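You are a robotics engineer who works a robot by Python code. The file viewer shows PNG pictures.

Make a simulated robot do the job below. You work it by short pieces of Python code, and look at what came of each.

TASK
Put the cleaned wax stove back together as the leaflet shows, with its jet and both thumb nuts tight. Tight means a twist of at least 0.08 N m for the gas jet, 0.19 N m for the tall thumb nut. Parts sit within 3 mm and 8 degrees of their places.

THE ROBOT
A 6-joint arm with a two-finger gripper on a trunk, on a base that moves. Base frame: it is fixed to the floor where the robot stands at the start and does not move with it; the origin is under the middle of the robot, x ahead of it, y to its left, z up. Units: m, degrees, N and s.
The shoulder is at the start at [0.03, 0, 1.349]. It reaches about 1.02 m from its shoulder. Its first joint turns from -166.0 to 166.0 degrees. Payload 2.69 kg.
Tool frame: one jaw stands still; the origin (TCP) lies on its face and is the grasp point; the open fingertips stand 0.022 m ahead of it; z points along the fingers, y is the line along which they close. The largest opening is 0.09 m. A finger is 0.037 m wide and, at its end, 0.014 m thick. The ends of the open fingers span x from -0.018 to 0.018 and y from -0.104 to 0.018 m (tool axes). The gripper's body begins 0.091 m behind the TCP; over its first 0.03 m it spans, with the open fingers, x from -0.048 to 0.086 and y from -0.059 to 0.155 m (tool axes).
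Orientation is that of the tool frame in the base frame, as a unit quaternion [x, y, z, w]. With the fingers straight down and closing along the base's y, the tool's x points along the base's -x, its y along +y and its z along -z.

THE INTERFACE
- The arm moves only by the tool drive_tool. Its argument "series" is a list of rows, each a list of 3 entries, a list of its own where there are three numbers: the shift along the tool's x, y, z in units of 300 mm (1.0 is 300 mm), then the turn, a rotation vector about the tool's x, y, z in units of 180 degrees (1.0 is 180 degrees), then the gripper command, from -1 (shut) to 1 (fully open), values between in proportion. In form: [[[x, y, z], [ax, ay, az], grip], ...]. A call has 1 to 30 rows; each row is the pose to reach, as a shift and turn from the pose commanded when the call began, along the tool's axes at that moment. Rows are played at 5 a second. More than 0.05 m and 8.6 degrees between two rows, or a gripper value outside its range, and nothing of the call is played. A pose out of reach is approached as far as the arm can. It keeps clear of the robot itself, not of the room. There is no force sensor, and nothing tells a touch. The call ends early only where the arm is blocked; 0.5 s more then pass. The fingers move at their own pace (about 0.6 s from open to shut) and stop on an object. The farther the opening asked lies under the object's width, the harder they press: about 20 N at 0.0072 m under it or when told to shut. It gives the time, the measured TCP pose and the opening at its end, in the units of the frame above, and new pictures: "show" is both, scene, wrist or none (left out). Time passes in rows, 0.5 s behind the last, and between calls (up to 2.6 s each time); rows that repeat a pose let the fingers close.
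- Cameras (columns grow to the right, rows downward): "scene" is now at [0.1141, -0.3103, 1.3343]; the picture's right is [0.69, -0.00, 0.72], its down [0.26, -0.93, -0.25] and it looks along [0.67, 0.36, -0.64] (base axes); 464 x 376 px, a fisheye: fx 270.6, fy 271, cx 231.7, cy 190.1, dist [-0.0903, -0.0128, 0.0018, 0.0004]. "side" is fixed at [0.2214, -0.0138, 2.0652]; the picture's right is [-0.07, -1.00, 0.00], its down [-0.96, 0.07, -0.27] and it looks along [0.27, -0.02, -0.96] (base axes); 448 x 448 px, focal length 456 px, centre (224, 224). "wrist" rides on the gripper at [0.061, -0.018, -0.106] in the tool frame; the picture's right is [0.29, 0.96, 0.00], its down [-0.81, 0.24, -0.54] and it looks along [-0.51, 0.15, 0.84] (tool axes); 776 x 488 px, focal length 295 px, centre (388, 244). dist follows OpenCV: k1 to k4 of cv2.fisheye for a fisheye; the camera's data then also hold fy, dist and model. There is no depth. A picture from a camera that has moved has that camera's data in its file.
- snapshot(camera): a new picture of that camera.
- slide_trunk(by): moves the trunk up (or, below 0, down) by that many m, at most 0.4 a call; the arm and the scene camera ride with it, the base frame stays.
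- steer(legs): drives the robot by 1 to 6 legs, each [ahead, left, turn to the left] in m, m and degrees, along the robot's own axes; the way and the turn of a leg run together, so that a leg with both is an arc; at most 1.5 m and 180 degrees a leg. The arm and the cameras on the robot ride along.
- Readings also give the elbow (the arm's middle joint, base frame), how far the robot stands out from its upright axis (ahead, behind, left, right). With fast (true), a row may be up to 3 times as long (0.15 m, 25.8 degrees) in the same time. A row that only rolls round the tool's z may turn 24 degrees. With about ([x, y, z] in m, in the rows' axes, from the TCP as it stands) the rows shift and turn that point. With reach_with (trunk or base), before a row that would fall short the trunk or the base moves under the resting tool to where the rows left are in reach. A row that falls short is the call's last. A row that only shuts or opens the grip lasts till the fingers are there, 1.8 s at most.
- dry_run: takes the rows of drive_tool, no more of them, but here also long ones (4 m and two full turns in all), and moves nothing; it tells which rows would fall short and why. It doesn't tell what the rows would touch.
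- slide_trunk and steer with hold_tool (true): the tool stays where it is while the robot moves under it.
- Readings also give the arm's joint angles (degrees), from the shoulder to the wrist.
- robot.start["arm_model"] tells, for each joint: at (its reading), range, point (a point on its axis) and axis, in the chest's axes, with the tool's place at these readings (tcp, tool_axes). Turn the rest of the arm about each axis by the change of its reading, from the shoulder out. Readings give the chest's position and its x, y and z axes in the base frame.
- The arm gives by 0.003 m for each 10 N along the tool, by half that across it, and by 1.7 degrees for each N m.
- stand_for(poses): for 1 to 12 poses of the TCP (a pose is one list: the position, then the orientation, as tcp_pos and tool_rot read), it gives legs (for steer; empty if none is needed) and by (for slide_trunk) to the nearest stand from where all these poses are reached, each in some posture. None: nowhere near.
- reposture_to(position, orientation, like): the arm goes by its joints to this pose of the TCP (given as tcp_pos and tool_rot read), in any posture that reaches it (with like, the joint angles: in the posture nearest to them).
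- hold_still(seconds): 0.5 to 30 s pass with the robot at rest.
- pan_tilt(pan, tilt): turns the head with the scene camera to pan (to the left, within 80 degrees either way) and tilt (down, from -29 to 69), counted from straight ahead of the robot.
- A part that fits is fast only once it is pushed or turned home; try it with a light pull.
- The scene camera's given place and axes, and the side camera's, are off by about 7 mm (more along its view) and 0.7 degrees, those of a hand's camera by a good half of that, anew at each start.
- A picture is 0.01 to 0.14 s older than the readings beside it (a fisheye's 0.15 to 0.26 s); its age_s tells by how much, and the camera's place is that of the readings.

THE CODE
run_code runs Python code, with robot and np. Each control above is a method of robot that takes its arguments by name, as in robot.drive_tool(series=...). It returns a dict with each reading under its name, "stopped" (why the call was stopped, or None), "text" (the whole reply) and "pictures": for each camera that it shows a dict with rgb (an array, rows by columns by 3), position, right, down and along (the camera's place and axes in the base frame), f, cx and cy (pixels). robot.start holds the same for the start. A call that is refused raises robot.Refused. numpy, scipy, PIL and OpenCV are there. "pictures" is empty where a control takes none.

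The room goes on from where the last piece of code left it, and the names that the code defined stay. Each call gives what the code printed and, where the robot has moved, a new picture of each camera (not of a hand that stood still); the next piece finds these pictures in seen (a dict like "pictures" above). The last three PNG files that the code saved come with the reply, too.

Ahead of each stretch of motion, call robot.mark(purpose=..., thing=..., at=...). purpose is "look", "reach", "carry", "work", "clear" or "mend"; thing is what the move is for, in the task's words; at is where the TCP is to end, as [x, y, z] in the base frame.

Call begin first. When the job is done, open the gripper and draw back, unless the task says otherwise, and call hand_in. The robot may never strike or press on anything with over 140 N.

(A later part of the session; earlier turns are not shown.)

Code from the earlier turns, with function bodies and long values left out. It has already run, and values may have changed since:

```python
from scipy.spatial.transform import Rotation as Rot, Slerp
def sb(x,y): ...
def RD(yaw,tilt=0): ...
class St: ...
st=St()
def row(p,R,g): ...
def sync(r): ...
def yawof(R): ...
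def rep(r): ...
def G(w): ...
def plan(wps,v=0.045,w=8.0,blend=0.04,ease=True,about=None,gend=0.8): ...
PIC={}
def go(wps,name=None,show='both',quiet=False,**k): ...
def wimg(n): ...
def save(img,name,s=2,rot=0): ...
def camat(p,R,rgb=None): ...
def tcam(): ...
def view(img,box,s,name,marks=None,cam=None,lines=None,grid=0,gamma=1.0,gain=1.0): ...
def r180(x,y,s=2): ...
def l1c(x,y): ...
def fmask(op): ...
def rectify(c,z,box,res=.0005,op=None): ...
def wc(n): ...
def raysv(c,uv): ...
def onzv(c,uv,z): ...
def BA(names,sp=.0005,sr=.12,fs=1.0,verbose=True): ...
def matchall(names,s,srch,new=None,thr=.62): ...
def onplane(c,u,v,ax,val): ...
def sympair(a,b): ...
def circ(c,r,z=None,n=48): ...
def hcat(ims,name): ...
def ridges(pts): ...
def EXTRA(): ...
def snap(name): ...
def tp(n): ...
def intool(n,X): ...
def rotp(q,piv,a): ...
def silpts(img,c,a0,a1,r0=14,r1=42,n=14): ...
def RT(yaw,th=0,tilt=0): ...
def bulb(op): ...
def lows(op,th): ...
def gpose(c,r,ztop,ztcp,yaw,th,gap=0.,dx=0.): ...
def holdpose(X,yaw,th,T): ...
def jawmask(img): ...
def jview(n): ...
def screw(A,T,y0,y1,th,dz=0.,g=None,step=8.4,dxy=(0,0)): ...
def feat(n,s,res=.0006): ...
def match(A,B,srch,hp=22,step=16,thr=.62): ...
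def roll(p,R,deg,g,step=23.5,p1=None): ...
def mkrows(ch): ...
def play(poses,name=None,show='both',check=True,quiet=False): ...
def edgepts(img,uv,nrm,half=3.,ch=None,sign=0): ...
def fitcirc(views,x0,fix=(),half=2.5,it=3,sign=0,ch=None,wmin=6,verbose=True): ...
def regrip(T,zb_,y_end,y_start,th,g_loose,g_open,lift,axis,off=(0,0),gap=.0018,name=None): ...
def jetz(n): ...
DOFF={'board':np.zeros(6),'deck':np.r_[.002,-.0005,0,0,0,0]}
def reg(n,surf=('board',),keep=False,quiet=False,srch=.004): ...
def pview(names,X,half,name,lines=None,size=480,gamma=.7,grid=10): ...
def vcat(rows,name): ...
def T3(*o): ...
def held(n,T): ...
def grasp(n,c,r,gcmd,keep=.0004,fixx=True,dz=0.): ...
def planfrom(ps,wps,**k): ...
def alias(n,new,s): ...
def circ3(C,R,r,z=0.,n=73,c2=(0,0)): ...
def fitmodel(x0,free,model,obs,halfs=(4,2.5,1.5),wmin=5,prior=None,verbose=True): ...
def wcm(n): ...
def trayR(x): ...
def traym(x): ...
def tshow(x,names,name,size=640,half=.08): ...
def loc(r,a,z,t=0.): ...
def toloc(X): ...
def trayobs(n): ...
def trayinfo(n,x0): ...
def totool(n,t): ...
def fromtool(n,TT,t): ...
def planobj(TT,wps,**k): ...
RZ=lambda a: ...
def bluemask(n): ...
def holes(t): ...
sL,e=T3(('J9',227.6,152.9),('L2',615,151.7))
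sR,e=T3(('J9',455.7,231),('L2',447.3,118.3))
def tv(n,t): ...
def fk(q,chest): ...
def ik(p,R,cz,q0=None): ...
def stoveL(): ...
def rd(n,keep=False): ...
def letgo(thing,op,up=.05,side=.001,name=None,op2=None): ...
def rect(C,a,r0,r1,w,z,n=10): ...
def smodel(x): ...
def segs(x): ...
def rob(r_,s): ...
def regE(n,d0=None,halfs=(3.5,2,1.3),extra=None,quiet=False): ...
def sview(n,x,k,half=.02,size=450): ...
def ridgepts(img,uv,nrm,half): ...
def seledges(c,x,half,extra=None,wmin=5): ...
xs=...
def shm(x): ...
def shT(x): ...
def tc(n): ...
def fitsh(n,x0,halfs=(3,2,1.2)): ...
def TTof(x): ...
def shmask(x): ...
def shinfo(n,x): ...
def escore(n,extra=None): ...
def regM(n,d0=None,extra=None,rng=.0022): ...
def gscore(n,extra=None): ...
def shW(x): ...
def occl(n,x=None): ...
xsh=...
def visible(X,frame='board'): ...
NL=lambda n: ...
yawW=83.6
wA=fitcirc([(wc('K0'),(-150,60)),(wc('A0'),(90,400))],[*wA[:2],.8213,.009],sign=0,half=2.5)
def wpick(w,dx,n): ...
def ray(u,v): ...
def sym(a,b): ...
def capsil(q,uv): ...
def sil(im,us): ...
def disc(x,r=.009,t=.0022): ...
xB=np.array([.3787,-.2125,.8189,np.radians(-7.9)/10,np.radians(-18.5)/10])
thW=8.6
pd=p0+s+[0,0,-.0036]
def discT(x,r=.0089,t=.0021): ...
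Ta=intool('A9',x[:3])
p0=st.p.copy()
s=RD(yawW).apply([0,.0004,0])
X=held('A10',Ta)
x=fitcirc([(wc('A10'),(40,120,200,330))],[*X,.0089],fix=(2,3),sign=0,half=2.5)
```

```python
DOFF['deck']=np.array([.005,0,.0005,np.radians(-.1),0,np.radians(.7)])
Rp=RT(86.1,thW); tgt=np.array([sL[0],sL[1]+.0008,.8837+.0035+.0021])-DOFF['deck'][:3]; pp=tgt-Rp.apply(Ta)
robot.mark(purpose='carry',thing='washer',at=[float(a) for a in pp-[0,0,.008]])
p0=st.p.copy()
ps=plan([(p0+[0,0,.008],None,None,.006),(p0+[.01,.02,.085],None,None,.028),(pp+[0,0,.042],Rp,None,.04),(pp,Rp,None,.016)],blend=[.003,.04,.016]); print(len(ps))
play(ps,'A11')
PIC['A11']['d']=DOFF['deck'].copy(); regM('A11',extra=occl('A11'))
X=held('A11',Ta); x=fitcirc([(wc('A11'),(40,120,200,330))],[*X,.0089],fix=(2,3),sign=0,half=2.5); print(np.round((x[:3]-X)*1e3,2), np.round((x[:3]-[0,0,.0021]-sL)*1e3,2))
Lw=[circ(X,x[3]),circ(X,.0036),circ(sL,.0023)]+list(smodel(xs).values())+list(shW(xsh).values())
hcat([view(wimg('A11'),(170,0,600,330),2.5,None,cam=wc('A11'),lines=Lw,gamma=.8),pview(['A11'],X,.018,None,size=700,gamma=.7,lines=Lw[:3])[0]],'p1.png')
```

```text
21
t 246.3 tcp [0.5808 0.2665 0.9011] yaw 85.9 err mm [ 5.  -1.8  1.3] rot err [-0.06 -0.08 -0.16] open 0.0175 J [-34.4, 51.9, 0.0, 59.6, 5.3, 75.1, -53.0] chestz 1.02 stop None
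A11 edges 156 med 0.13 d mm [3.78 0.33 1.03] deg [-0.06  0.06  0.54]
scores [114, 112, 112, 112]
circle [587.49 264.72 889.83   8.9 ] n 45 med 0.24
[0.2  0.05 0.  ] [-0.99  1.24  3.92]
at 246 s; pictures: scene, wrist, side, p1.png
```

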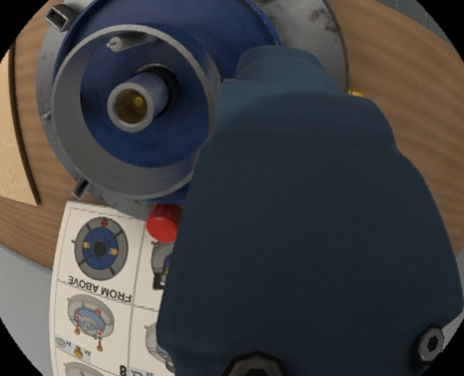

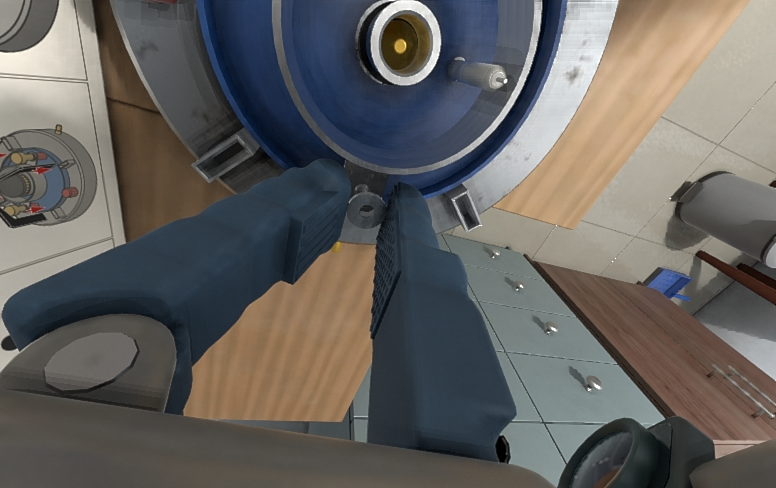

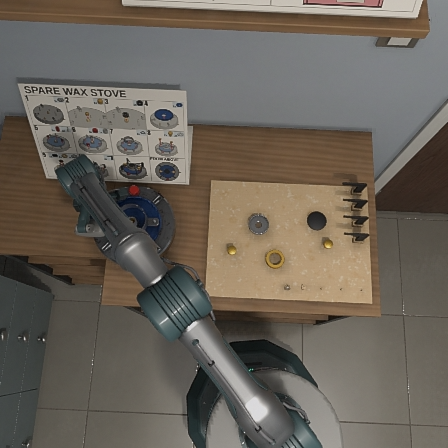

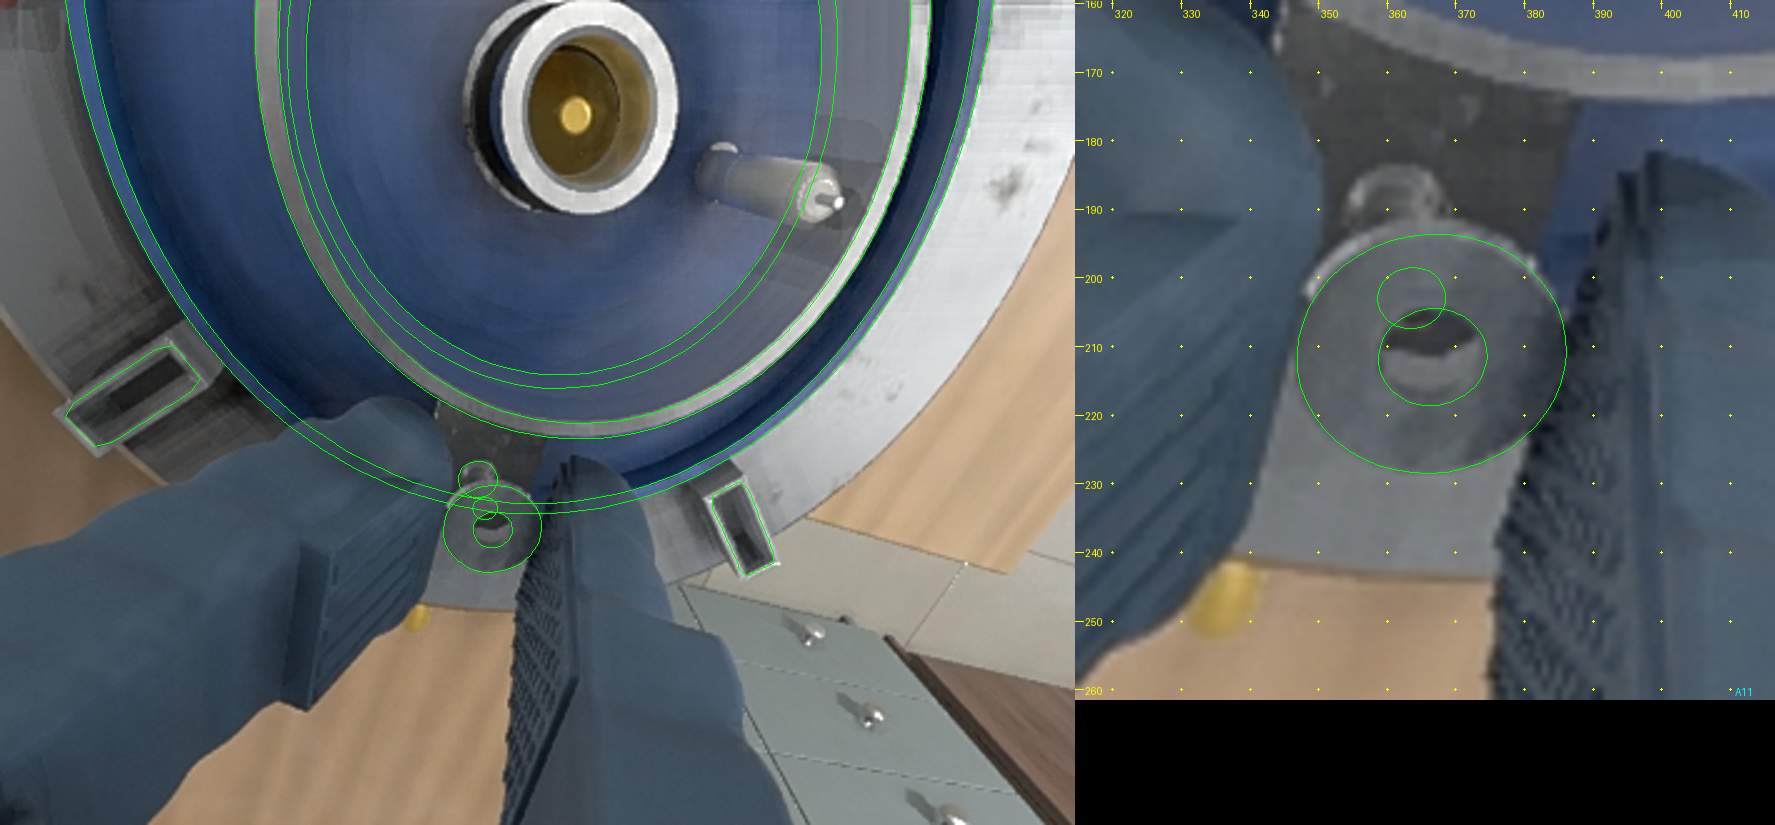

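```python
Ta=intool('A11',X*.5+x[:3]*.5); DOFF['deck']=PIC['A11']['d'].copy()
def wcheck(n,S):
    PIC[n]['d']=DOFF['deck'].copy(); regM(n,extra=occl(n),rng=.001); DOFF['deck']=PIC[n]['d'].copy()
    X=held(n,Ta); x=fitcirc([(wc(n),(40,120,200,330))],[*X,.0089],fix=(2,3),sign=0,half=2.0,verbose=False); e=X-[0,0,.0021]-S
    print('in-hand shift',np.round((x[:3]-X)*1e3,2),'offset',np.round(e*1e3,2)); return X,e
p0=st.p.copy()
play([(p0+[.0004,-.0005,-.001],st.R,st.g),(p0+[.0007,-.0008,-.0022],st.R,st.g)],'A12',show='wrist')
X,e=wcheck('A12',sL)
pview(['A12'],X,.018,'p1.png',size=700,gamma=.7,lines=[circ(X,.0089),circ(X,.0036),circ(sL,.0023)])
```

```text
t 247.0 tcp [0.5812 0.2648 0.8979] yaw 86.1 err mm [ 4.7 -2.7  0.3] rot err [-0.21 -0.08  0.02] open 0.0175 J [-34.4, 52.0, 0.0, 59.9, 5.3, 74.8, -53.3] chestz 1.0199 stop None
A12 edges 158 med 0.13 d mm [ 3.09 -0.02 -0.1 ] deg [-0.04  0.04  0.78]
scores [116, 116, 116, 116]
in-hand shift [0.2  0.02 0.  ] offset [-1.07  0.11  0.59]
at 247 s; pictures: scene, wrist, side, p1.png
```

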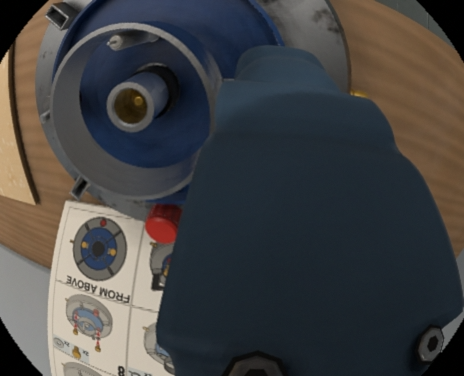

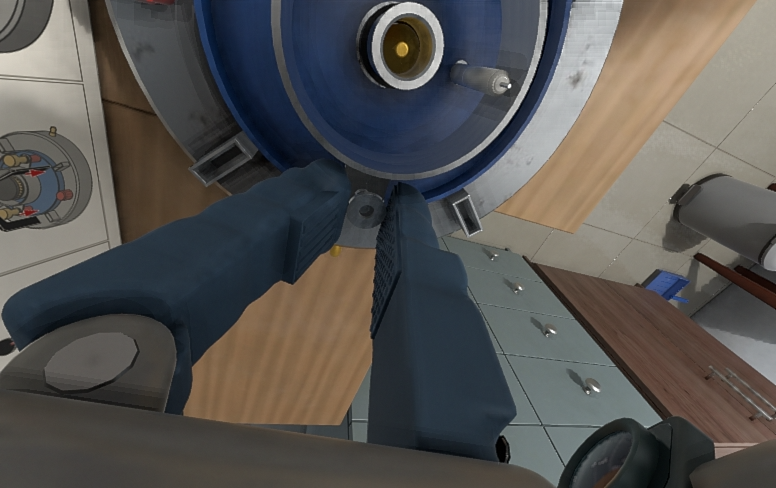

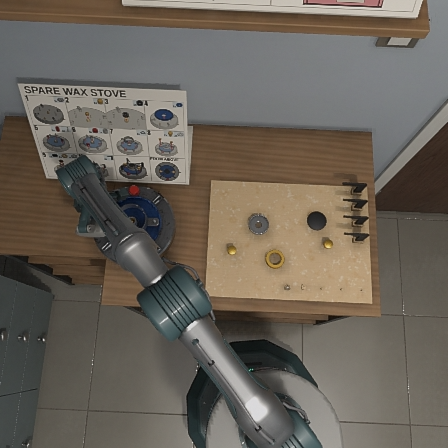

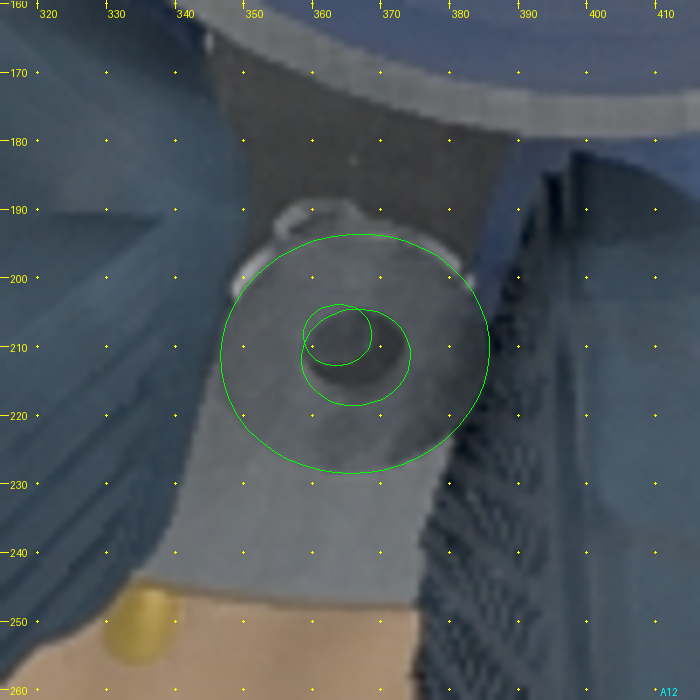

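```python
p0=st.p.copy()
play([(p0+[.0006,0,0],st.R,st.g)],'A13',show='wrist')
X,e=wcheck('A13',sL); last='A13'
if np.hypot(*e[:2])<.0006:
    p0=st.p.copy(); D=e[2]+.0035
    play([(p0+[-.3*e[0],-.3*e[1],-z],st.R,st.g) for z in (D*.3,D*.65,D)],'A14',show='wrist'); last='A14'
    X,e=wcheck('A14',sL)
pview([last],X,.018,'p1.png',size=700,gamma=.7,lines=[circ(X,.0089),circ(X,.0036),circ(sL,.0023)])
```

```text
t 247.3 tcp [0.5813 0.265  0.8979] yaw 86.1 err mm [ 4.2 -2.5  0.3] rot err [-0.21 -0.08  0.02] open 0.0175 J [-34.4, 52.1, 0.0, 59.8, 5.3, 74.8, -53.3] chestz 1.0199 stop None
A13 edges 158 med 0.11 d mm [ 2.6   0.32 -0.11] deg [-0.04  0.05  0.83]
scores [114, 114, 113, 113]
in-hand shift [ 0.2  -0.02  0.  ] offset [-0.95  0.45  0.57]
at 247 s; pictures: scene, wrist, side, p1.png
```

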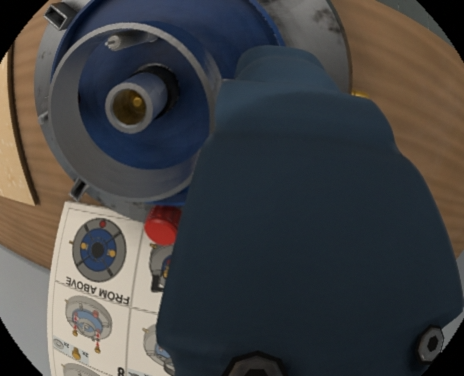

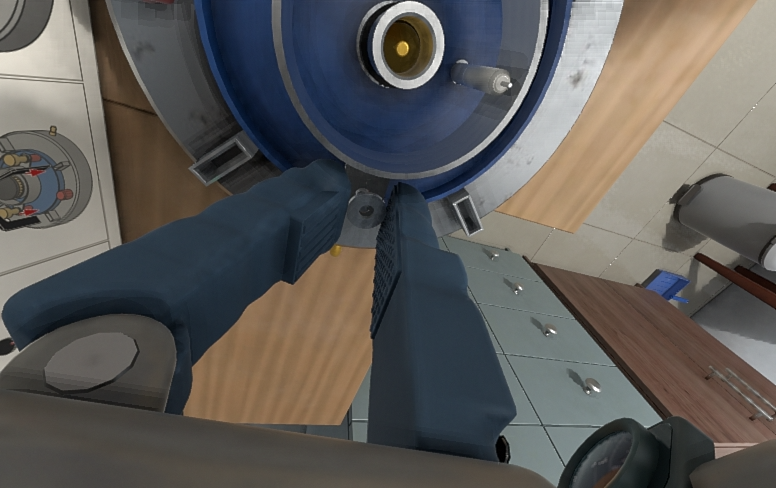

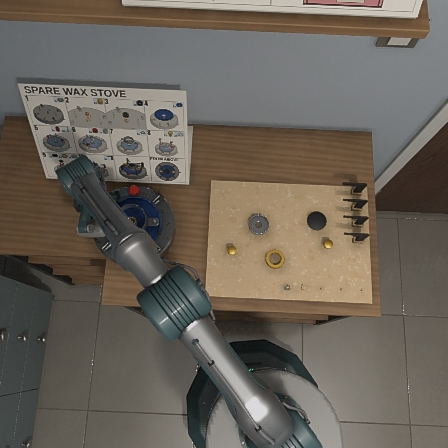

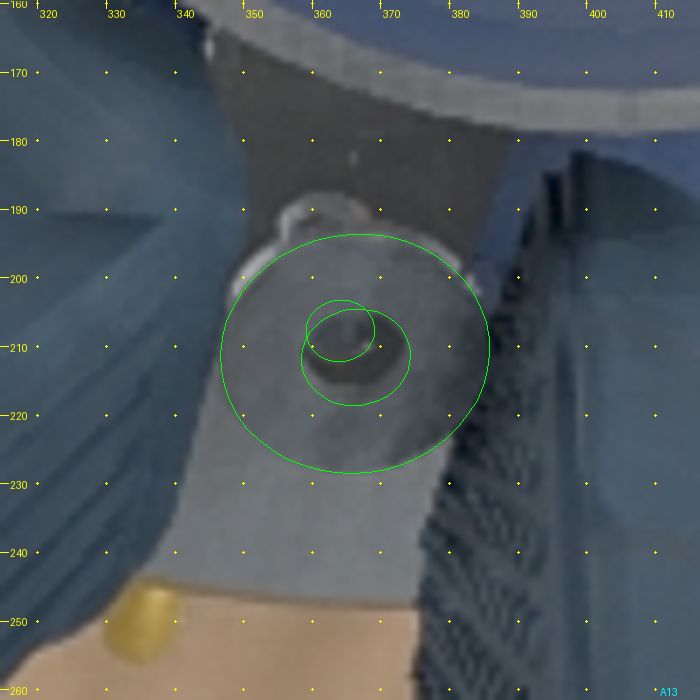

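```python
p0=st.p.copy()
play([(p0+[.0002,-.0003,-.0006],st.R,st.g),(p0+[.0002,-.0003,-.0013],st.R,st.g)],'A14',show='wrist')
X,e=wcheck('A14',sL)
pview(['A14'],X,.018,'p1.png',size=700,gamma=.7,lines=[circ(X,.0089),circ(X,.0036),circ(sL,.0023)])
```

```text
t 247.9 tcp [0.5822 0.2649 0.8966] yaw 86.1 err mm [ 4.9 -2.3  0.3] rot err [-0.21 -0.08  0.02] open 0.0175 J [-34.3, 52.1, 0.0, 59.7, 5.3, 74.7, -53.4] chestz 1.0199 stop None
A14 edges 156 med 0.12 d mm [ 3.57 -0.37  0.37] deg [-0.06  0.09  0.83]
scores [113, 112, 112, 111]
in-hand shift [0.11 0.09 0.  ] offset [ 0.21 -0.54 -0.25]
at 248 s; pictures: scene, wrist, side, p1.png
```

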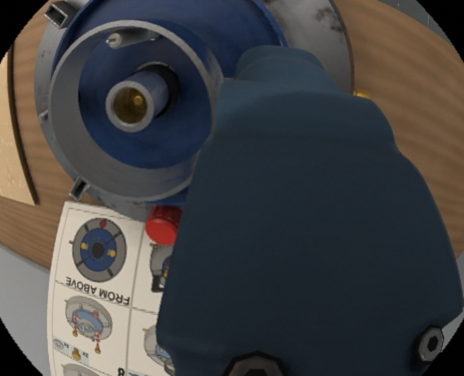

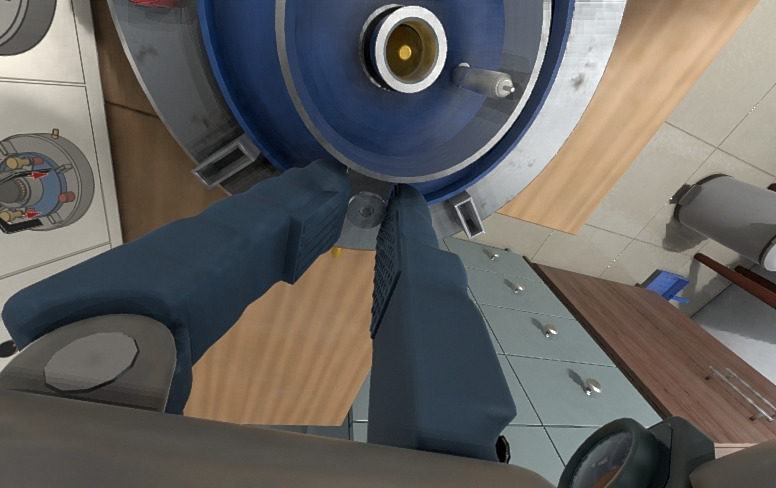

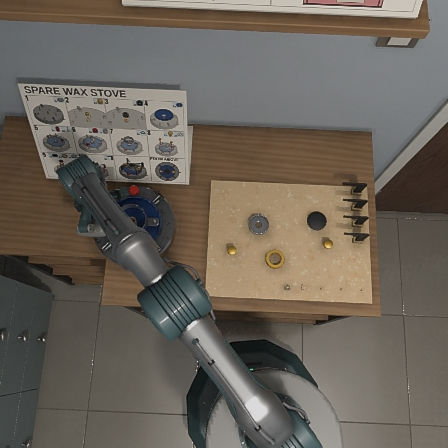

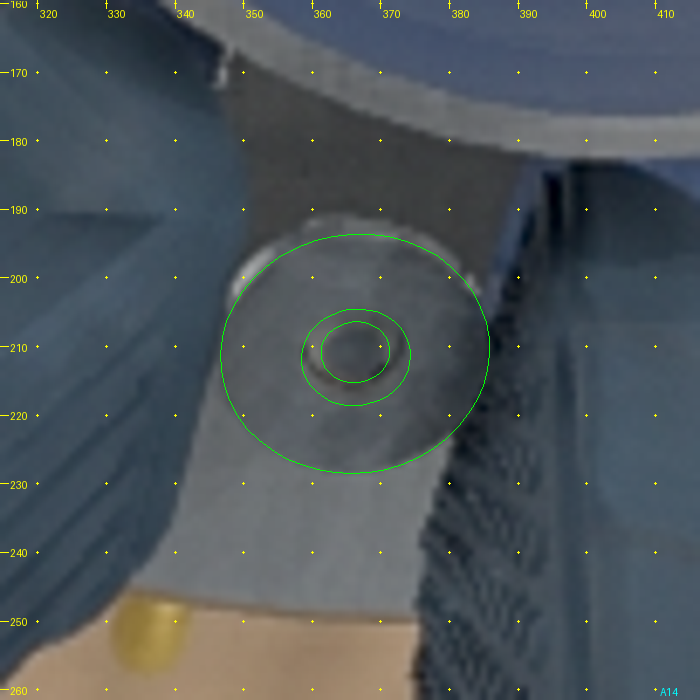

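```python
p0=st.p.copy()
play([(p0+[0,.00025,-z],st.R,st.g) for z in (.001,.0022,.0033)],'A15',show='wrist')
X,e=wcheck('A15',sL)
pview(['A15'],X,.018,'p1.png',size=700,gamma=.7,lines=[circ(X,.0089),circ(X,.0036),circ(sL,.0023)])
```

```text
t 248.9 tcp [0.5815 0.266  0.8926] yaw 86.1 err mm [ 4.2 -1.5 -0.4] rot err [-0.21 -0.08  0.02] open 0.0175 J [-34.4, 52.4, 0.0, 60.0, 5.3, 74.4, -53.4] chestz 1.0199 stop None
A15 edges 158 med 0.10 d mm [ 2.96  0.09 -0.26] deg [-0.05  0.12  0.84]
scores [117, 117, 117, 116]
in-hand shift [ 0.02 -0.07  0.  ] offset [-0.41  0.17 -4.18]
at 249 s; pictures: scene, wrist, side, p1.png
```

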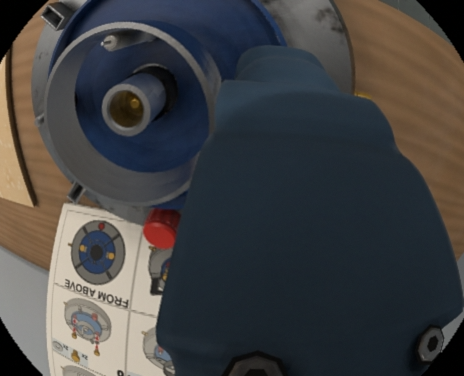

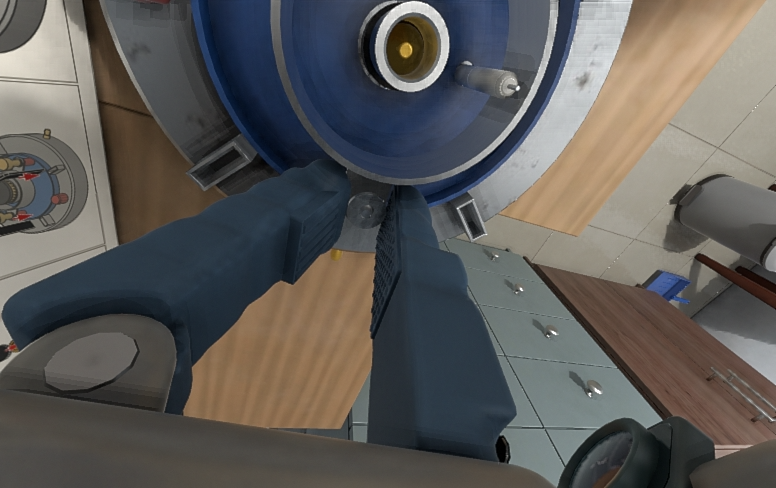

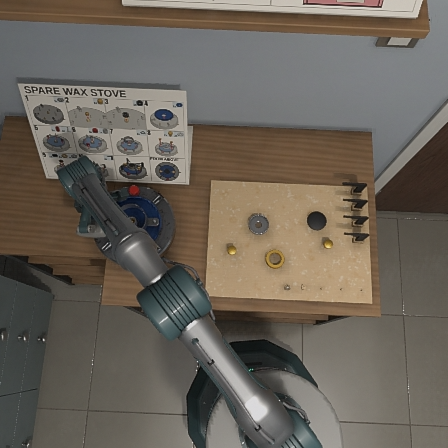

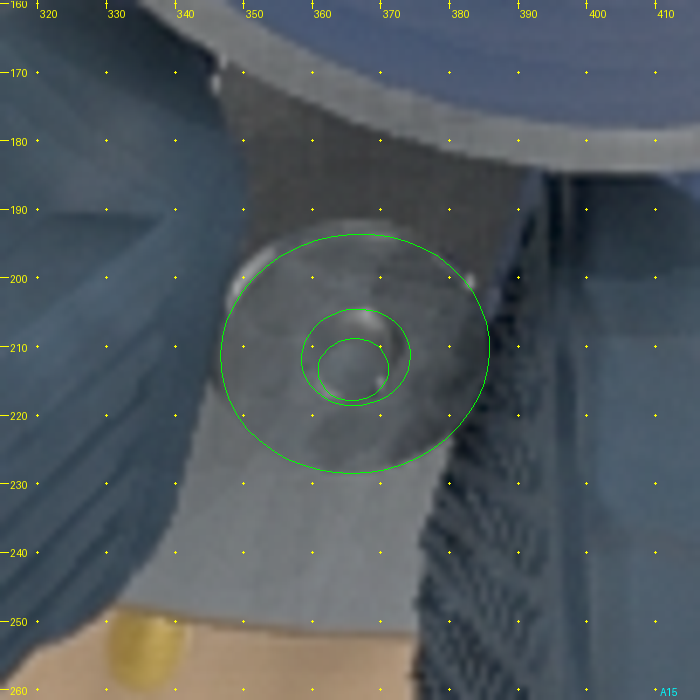

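```python
p0=st.p.copy(); s=RD(86.1).apply([0,.001,0])
robot.mark(purpose='clear',thing='washer',at=[float(a) for a in p0+[0,0,.04]])
play([(p0+[0,0,.0003],st.R,G(.0215)),(p0+s*.5+[0,0,.0005],st.R,G(.0215)),(p0+s+[0,0,.002],st.R,G(.0215)),(p0+s+[0,0,.008],st.R,G(.0215)),(p0+s+[0,0,.022],st.R,G(.0225)),(p0+s+[0,0,.04],st.R,G(.0225))],'A16',show='wrist')
PIC['A16']['d']=DOFF['deck'].copy(); regM('A16',extra=occl('A16'))
X=np.array([*sL[:2],.8733])
a=pview(['A16'],X,.02,None,size=700,gamma=.7,lines=[circ(X,.0089),circ(sL,.0023)])
xB=fitmodel(xB,[0,1,3,4],disc,[(wcm('A7'),'f',(100,200)),(wcm('A7'),'b',(-60,20)),(wcm('A6'),'f',(130,190)),(wcm('A6'),'b',(-50,10)),(wcm('A10'),'b',(-60,20))],halfs=(1.5,1.2)); print(np.round(xB[:3]*1e3,2),np.degrees(xB[3:]*10))
a+=pview(['A10'],xB[:3],.016,None,size=700,gamma=.7,lines=[disc(xB)['f'],disc(xB)['b']])
hcat(a,'p1.png')
Rb=RT(-7.9,8.6,-5); pb=xB[:3]-Rb.apply([-.011,-.0112,.012]); print(pb,ik(pb,Rb,1.02))
nT=Rb.inv().apply([-.94,.13,.317]); print(nT/np.linalg.norm(nT))
Rf=RT(-105,0,-76.5); pf=np.array([*sR[:2],.889])-Rf.apply([-.011,-.0096,.012]); print(pf,ik(pf,Rf,1.02,[-12,45,0,80,-60,60,150]),ik(pf,Rf,1.02,[-12,45,0,80,60,60,50]))
```

```text
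t 250.8 tcp [0.5811 0.2664 0.9327] yaw 86.1 err mm [ 4.8 -1.2 -0.3] rot err [-0.29  0.01  0.02] open 0.0227 J [-34.5, 50.5, 0.0, 57.3, 5.2, 78.9, -52.9] chestz 1.0199 stop None
A16 edges 183 med 0.20 d mm [ 3.08  0.56 -0.66] deg [-0.08  0.15  0.81]
scores [127, 127, 126, 126]
fit n 119 med 0.12
[ 378.67 -213.19  818.9 ] [ -8.9671 -16.9767]
[ 0.3703 -0.2027  0.8333] (array([ 16.,  20.,   0., 135.,  15.,  32., -21.]), 0.0)
[ 0.9725  0.0344 -0.2304]
[0.5882 0.1254 0.9025] (array([ -5.,  44.,   0., 112., -78., -70., 204.]), 0.0) (array([ -5.,  44.,   0., 112., 102.,  70.,  24.]), 0.0)
at 251 s; pictures: scene, wrist, side, p1.png
```

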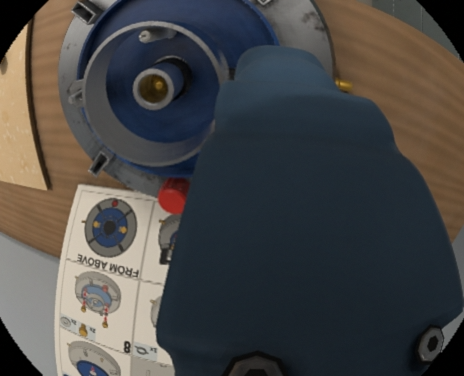

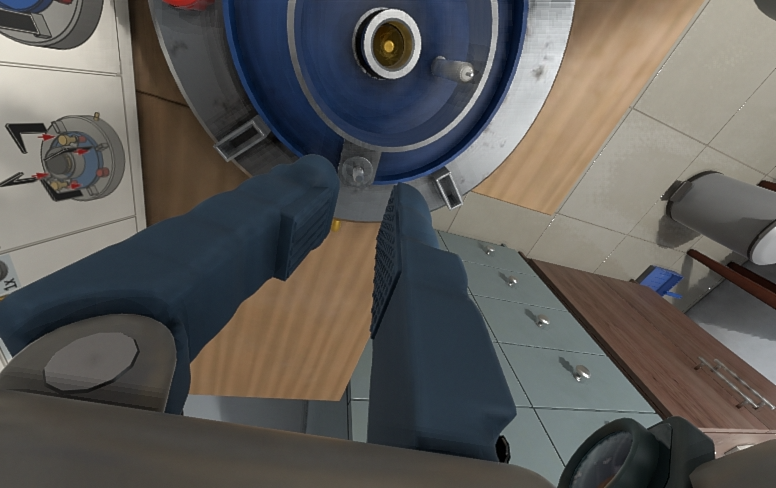

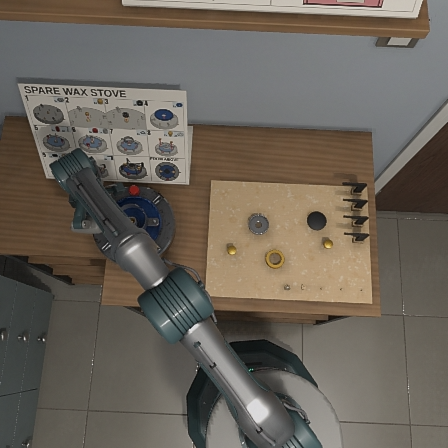

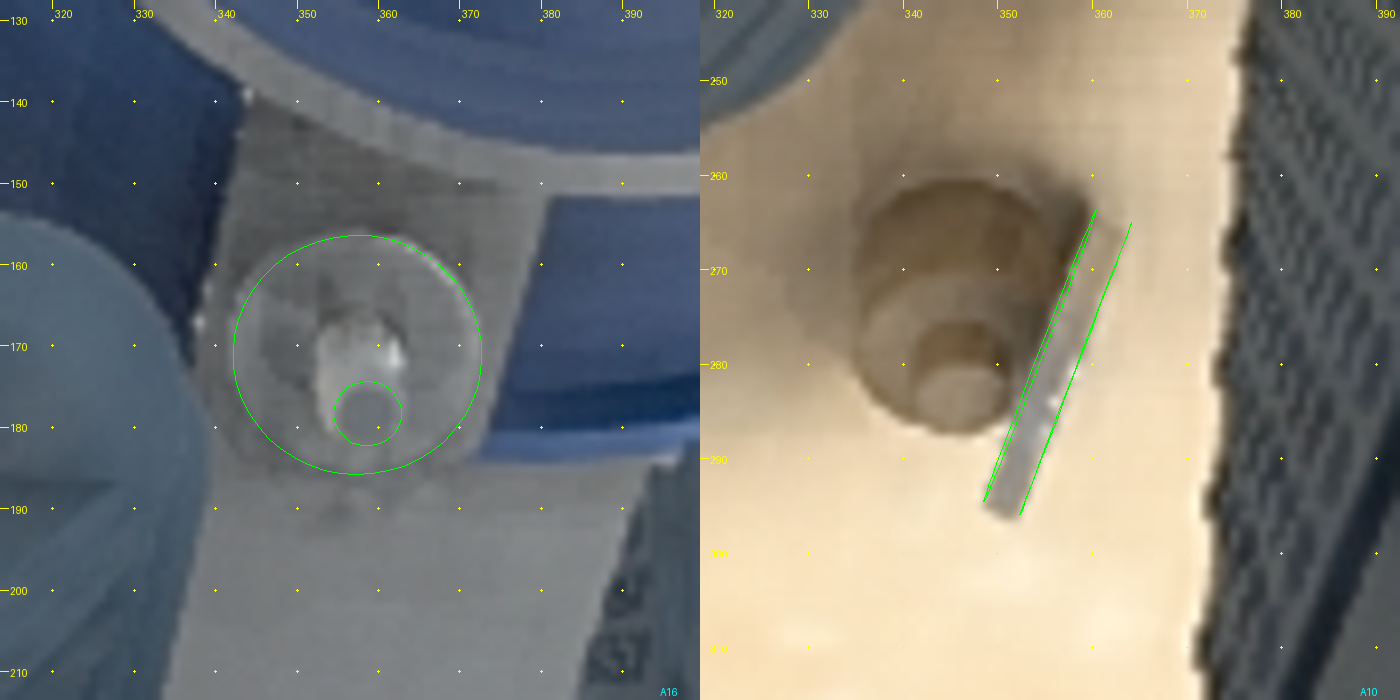

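```python
xB[1]=-.2127
Rb=RT(-9,8.6,-4); DOFF['board']=np.r_[.002,-.0008,0,0,0,0]
pb=xB[:3]-Rb.apply([-.011,-.0118,.012])-DOFF['board'][:3]
robot.mark(purpose='mend',thing='washer',at=[float(a) for a in pb])
go([(np.array([.47,.04,.94]),RT(45,8.6,-2),G(.0235)),(pb+[0,0,.07],Rb,None),(pb+[0,0,.021],Rb,None,.025)],'B0',blend=[.08,.03],w=8.3)
reg('B0',('board',)); DOFF['board']=PIC['B0']['d'].copy()
xB=fitmodel(xB,range(5),disc,[(wcm('A7'),'f',(100,200)),(wcm('A7'),'b',(-60,20)),(wcm('A6'),'f',(130,190)),(wcm('A6'),'b',(-50,10)),(wcm('B0'),'b',(0,180)),(wcm('B0'),'f',(200,340)),(wcm('B0'),'hb',None)],halfs=(2.5,1.5,1.2)); print(np.round(xB[:3]*1e3,2),np.degrees(xB[3:]*10),np.round(intool('B0',xB[:3])*1e3,1))
pview(['B0'],xB[:3],.025,'p1.png',size=800,gamma=.7,lines=[disc(xB)[k] for k in ('f','b','hb')])
```

```text
t 255.0 tcp [ 0.3729 -0.2034  0.8547] yaw -9.0 err mm [ 4.6 -2.8  0.4] rot err [-0.06 -0.2  -0.04] open 0.0227 J [16.2, 16.0, 0.0, 135.3, 14.4, 34.4, -19.0] chestz 1.0192 stop None
B0 board matches 517 med 0.17 d mm [ 3.05 -0.5  -0.32] deg [ 0.05 -0.08  0.04]
fit n 174 med 0.17
[ 378.73 -212.42  818.84] [ -8.9075 -17.2987] [-11.4 -15.1  32.5]
at 255 s; pictures: scene, wrist, side, p1.png
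```

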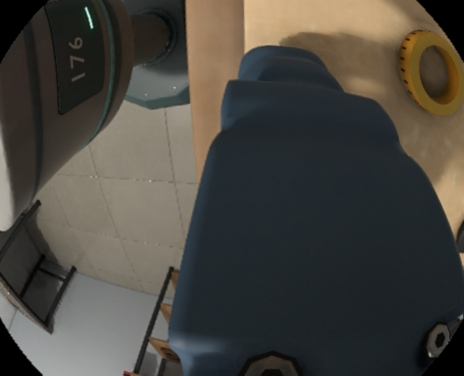

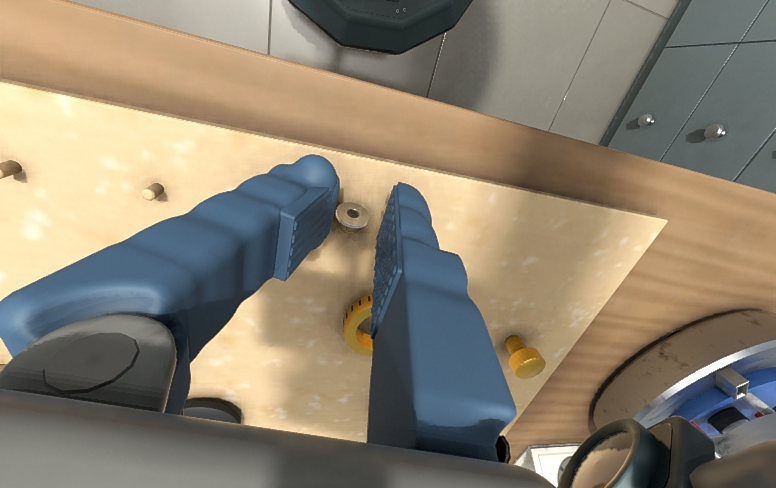

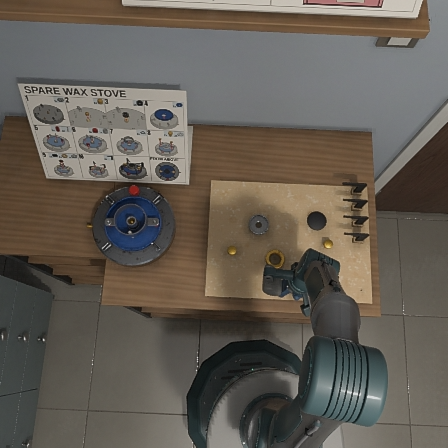

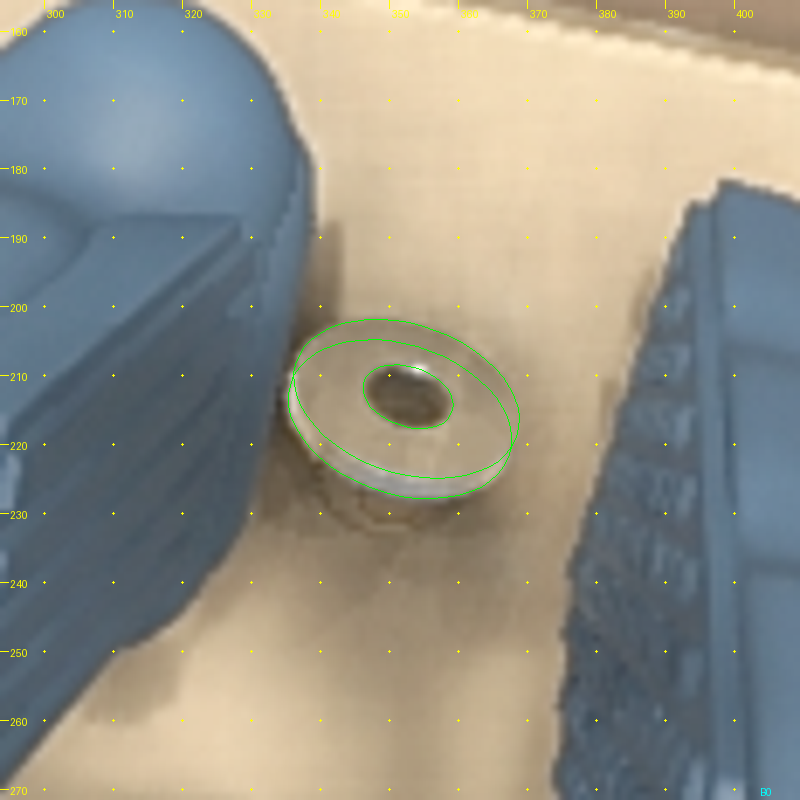

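```python
pb=xB[:3]-Rb.apply([-.0105,-.0113,.0132])-DOFF['board'][:3]
p0=st.p.copy()
play([(np.r_[pb[:2],pb[2]+z],Rb,st.g) for z in (.015,.008,.003,0)],'B1',show='wrist'); reg('B1',('board',))
y=fitmodel(xB,[0,1],disc,[(wcm('B1'),'b',(0,180)),(wcm('B1'),'f',(200,340)),(wcm('B1'),'hb',None)],halfs=(2.5,1.5,1.2)); T=intool('B1',y[:3]); print(np.round((y[:3]-xB[:3])*1e3,2),np.round(T*1e3,1))
pview(['B1'],xB[:3],.022,'p1.png',size=800,gamma=.7,lines=[disc(y)[k] for k in ('f','b','hb')])
```

```text
t 256.0 tcp [ 0.3711 -0.2039  0.8348] yaw -9.0 err mm [ 3.3 -2.5  0.2] rot err [-0.06 -0.2  -0.04] open 0.0227 J [16.4, 18.6, 0.0, 136.0, 15.8, 31.2, -20.8] chestz 1.0192 stop None
B1 board matches 493 med 0.17 d mm [ 1.96 -0.41  0.01] deg [ 0.1  -0.07  0.03]
fit n 84 med 0.20
[-0.04 -0.11  0.  ] [-11.6 -11.4  13.4]
at 256 s; pictures: scene, wrist, side, p1.png
```

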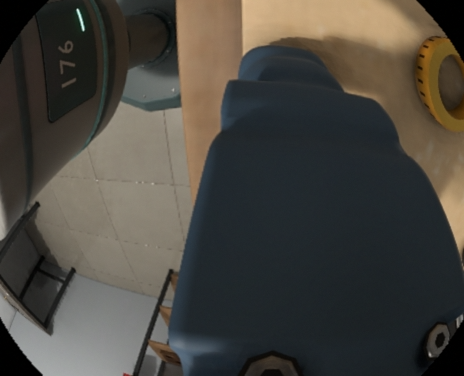

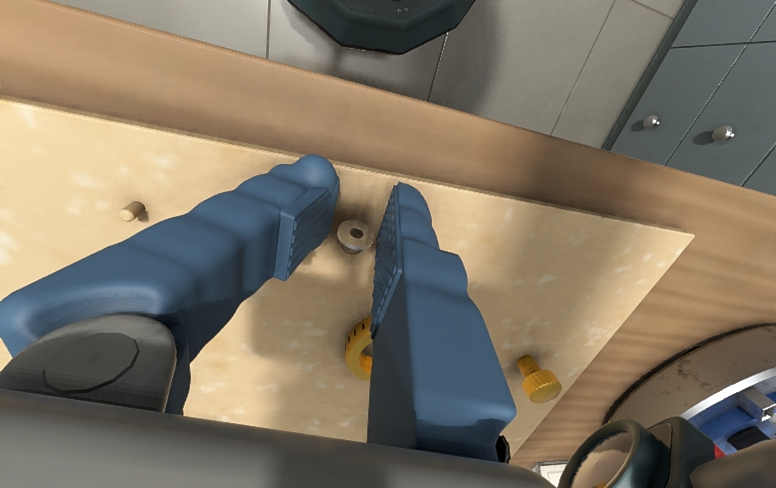

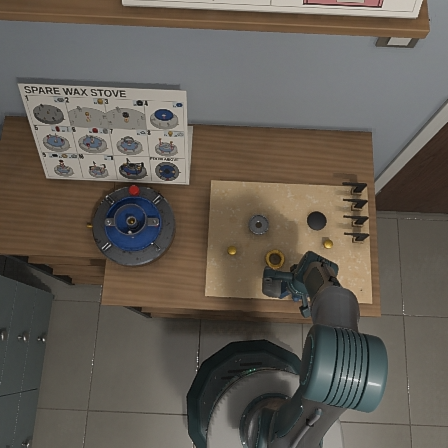

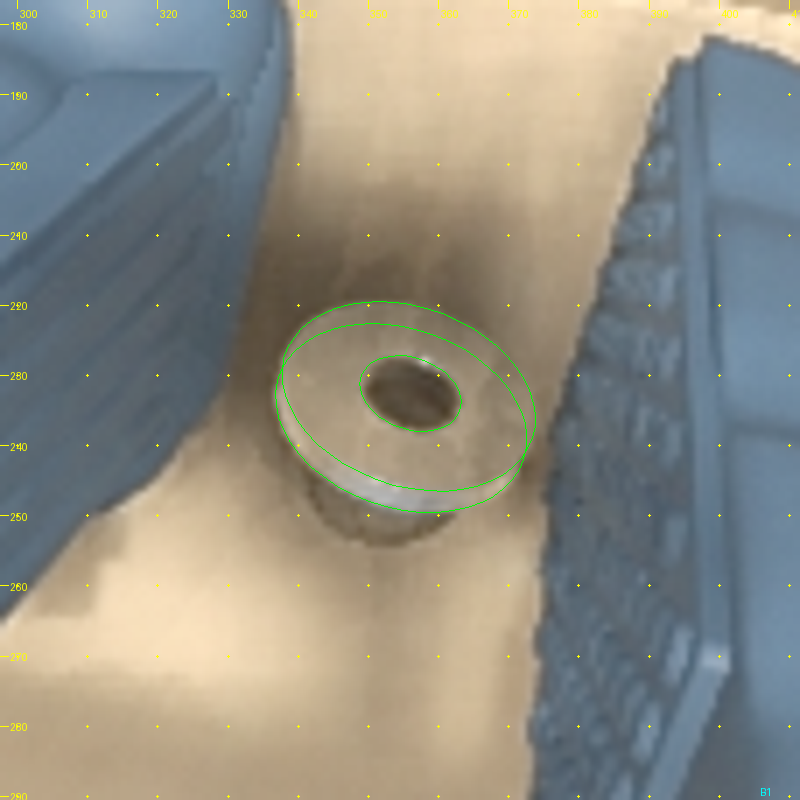

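```python
c=tcam()
for uv in [(339,183),(337.5,195),(331,225),(329.3,232),(326,237)]: print(uv,np.round(onplane(c,*uv,2,.0093)*1e3,1))
for uv in [(397,182),(393,186),(377,235),(374.5,250)]: print('fixed',uv,np.round(onplane(c,*uv,2,.022)*1e3,1),np.round(onplane(c,*uv,1,-.0005)*1e3,1))
view(wimg('B1'),(290,150,420,290),7,'p1.png',cam=c,gamma=.7,lines=[np.array([[x_,-.0237,.0093],[x_,-.0217,.0093]]) for x_ in (-.013,-.009,0,.009,.013)]+[np.array([[-.0165,-.0005,-.02],[-.0165,-.0005,.022],[.0165,-.0005,.022],[.0165,-.0005,-.02]])])
```

```text
(339, 183) [ 13.4 -24.3   9.3]
(337.5, 195) [  7.8 -23.8   9.3]
(331, 225) [ -7.7 -23.6   9.3]
(329.3, 232) [-11.6 -23.7   9.3]
(326, 237) [-14.8 -24.7   9.3]
fixed (397, 182) [16.7  1.1 22. ] [20.6 -0.5 10.5]
fixed (393, 186) [14.3 -0.2 22. ] [15.2 -0.5 19.3]
fixed (377, 235) [-13.9  -0.1  22. ] [-12.2  -0.5  18.9]
fixed (374.5, 250) [-23.4   1.1  22. ] [-15.6  -0.5  10. ]
at 256 s; pictures: p1.png
```

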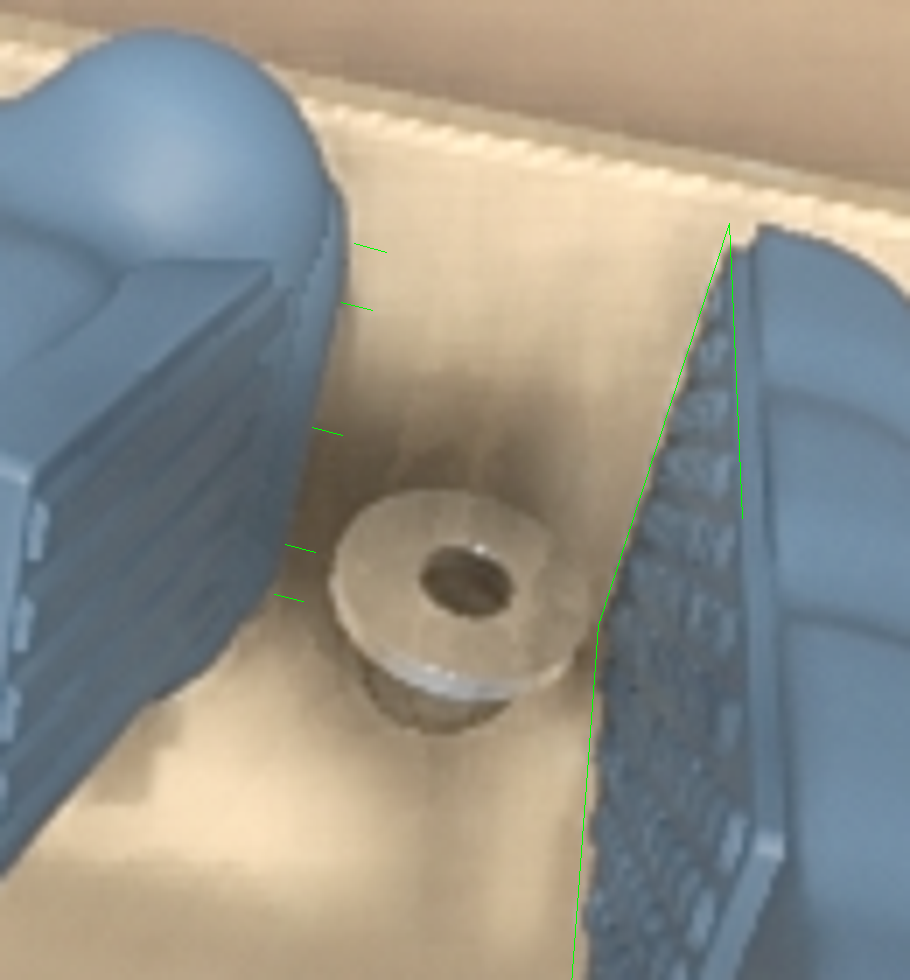

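```python
p0=st.p.copy(); s=RD(-9).apply([-.003,-.0007,0])
play([(p0+s*.7+[0,0,-.0003],st.R,st.g),(p0+s+[0,0,-.0008],st.R,st.g),(p0+s+[0,0,-.0018],st.R,st.g)],'B2',show='wrist'); reg('B2',('board',))
y=fitmodel(xB,[0,1],disc,[(wcm('B2'),'b',(0,180)),(wcm('B2'),'f',(200,340)),(wcm('B2'),'hb',None)],halfs=(2.5,1.5,1.2)); T=intool('B2',y[:3]); print(np.round((y[:3]-xB[:3])*1e3,2),np.round(T*1e3,1))
last='B2'
if -.0098<T[0]<-.006 and -.0113<T[1] and T[2]<.0132 and np.linalg.norm(y[:3]-xB[:3])<.001:
    play([(st.p,st.R,G(.0152))]*2,'B3',show='wrist'); reg('B3',('board',)); last='B3'
    y=fitmodel(y,[0,1,3,4],disc,[(wcm('B3'),'b',(30,150)),(wcm('B3'),'f',(210,330)),(wcm('B3'),'hb',None)],halfs=(2.5,1.5,1.2)); T=intool('B3',y[:3]); print(np.round((y[:3]-xB[:3])*1e3,2),np.round(T*1e3,1),np.degrees(y[3:]*10))
pview([last],xB[:3],.022,'p1.png',size=800,gamma=.7,lines=[disc(y)[k] for k in ('f','b','hb')])
```

```text
t 256.8 tcp [ 0.3739 -0.2037  0.8334] yaw -9.3 err mm [ 3.2 -1.2  0.6] rot err [ 0.04 -0.19 -0.27] open 0.0227 J [16.5, 19.1, 0.0, 135.5, 15.8, 31.1, -20.9] chestz 1.0193 stop None
B2 board matches 511 med 0.17 d mm [ 2.38 -0.36  0.47] deg [ 0.1  -0.12  0.05]
fit n 87 med 0.20
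[ 0.05 -0.12  0.  ] [ -8.2 -10.7  12.4]
t 257.8 tcp [ 0.3739 -0.2038  0.8334] yaw -9.3 err mm [ 3.2 -1.3  0.6] rot err [ 0.16 -0.2  -0.27] open 0.0171 J [16.5, 19.1, 0.0, 135.6, 16.0, 31.1, -21.1] chestz 1.0193 stop None
B3 board matches 496 med 0.16 d mm [ 2.32 -0.43  0.39] deg [ 0.17 -0.23  0.07]
fit n 53 med 0.18
[-0.67  0.88  0.  ] [-7.3 -9.7 12.6] [ -5.2601 -14.724 ]
at 258 s; pictures: scene, wrist, side, p1.png
```

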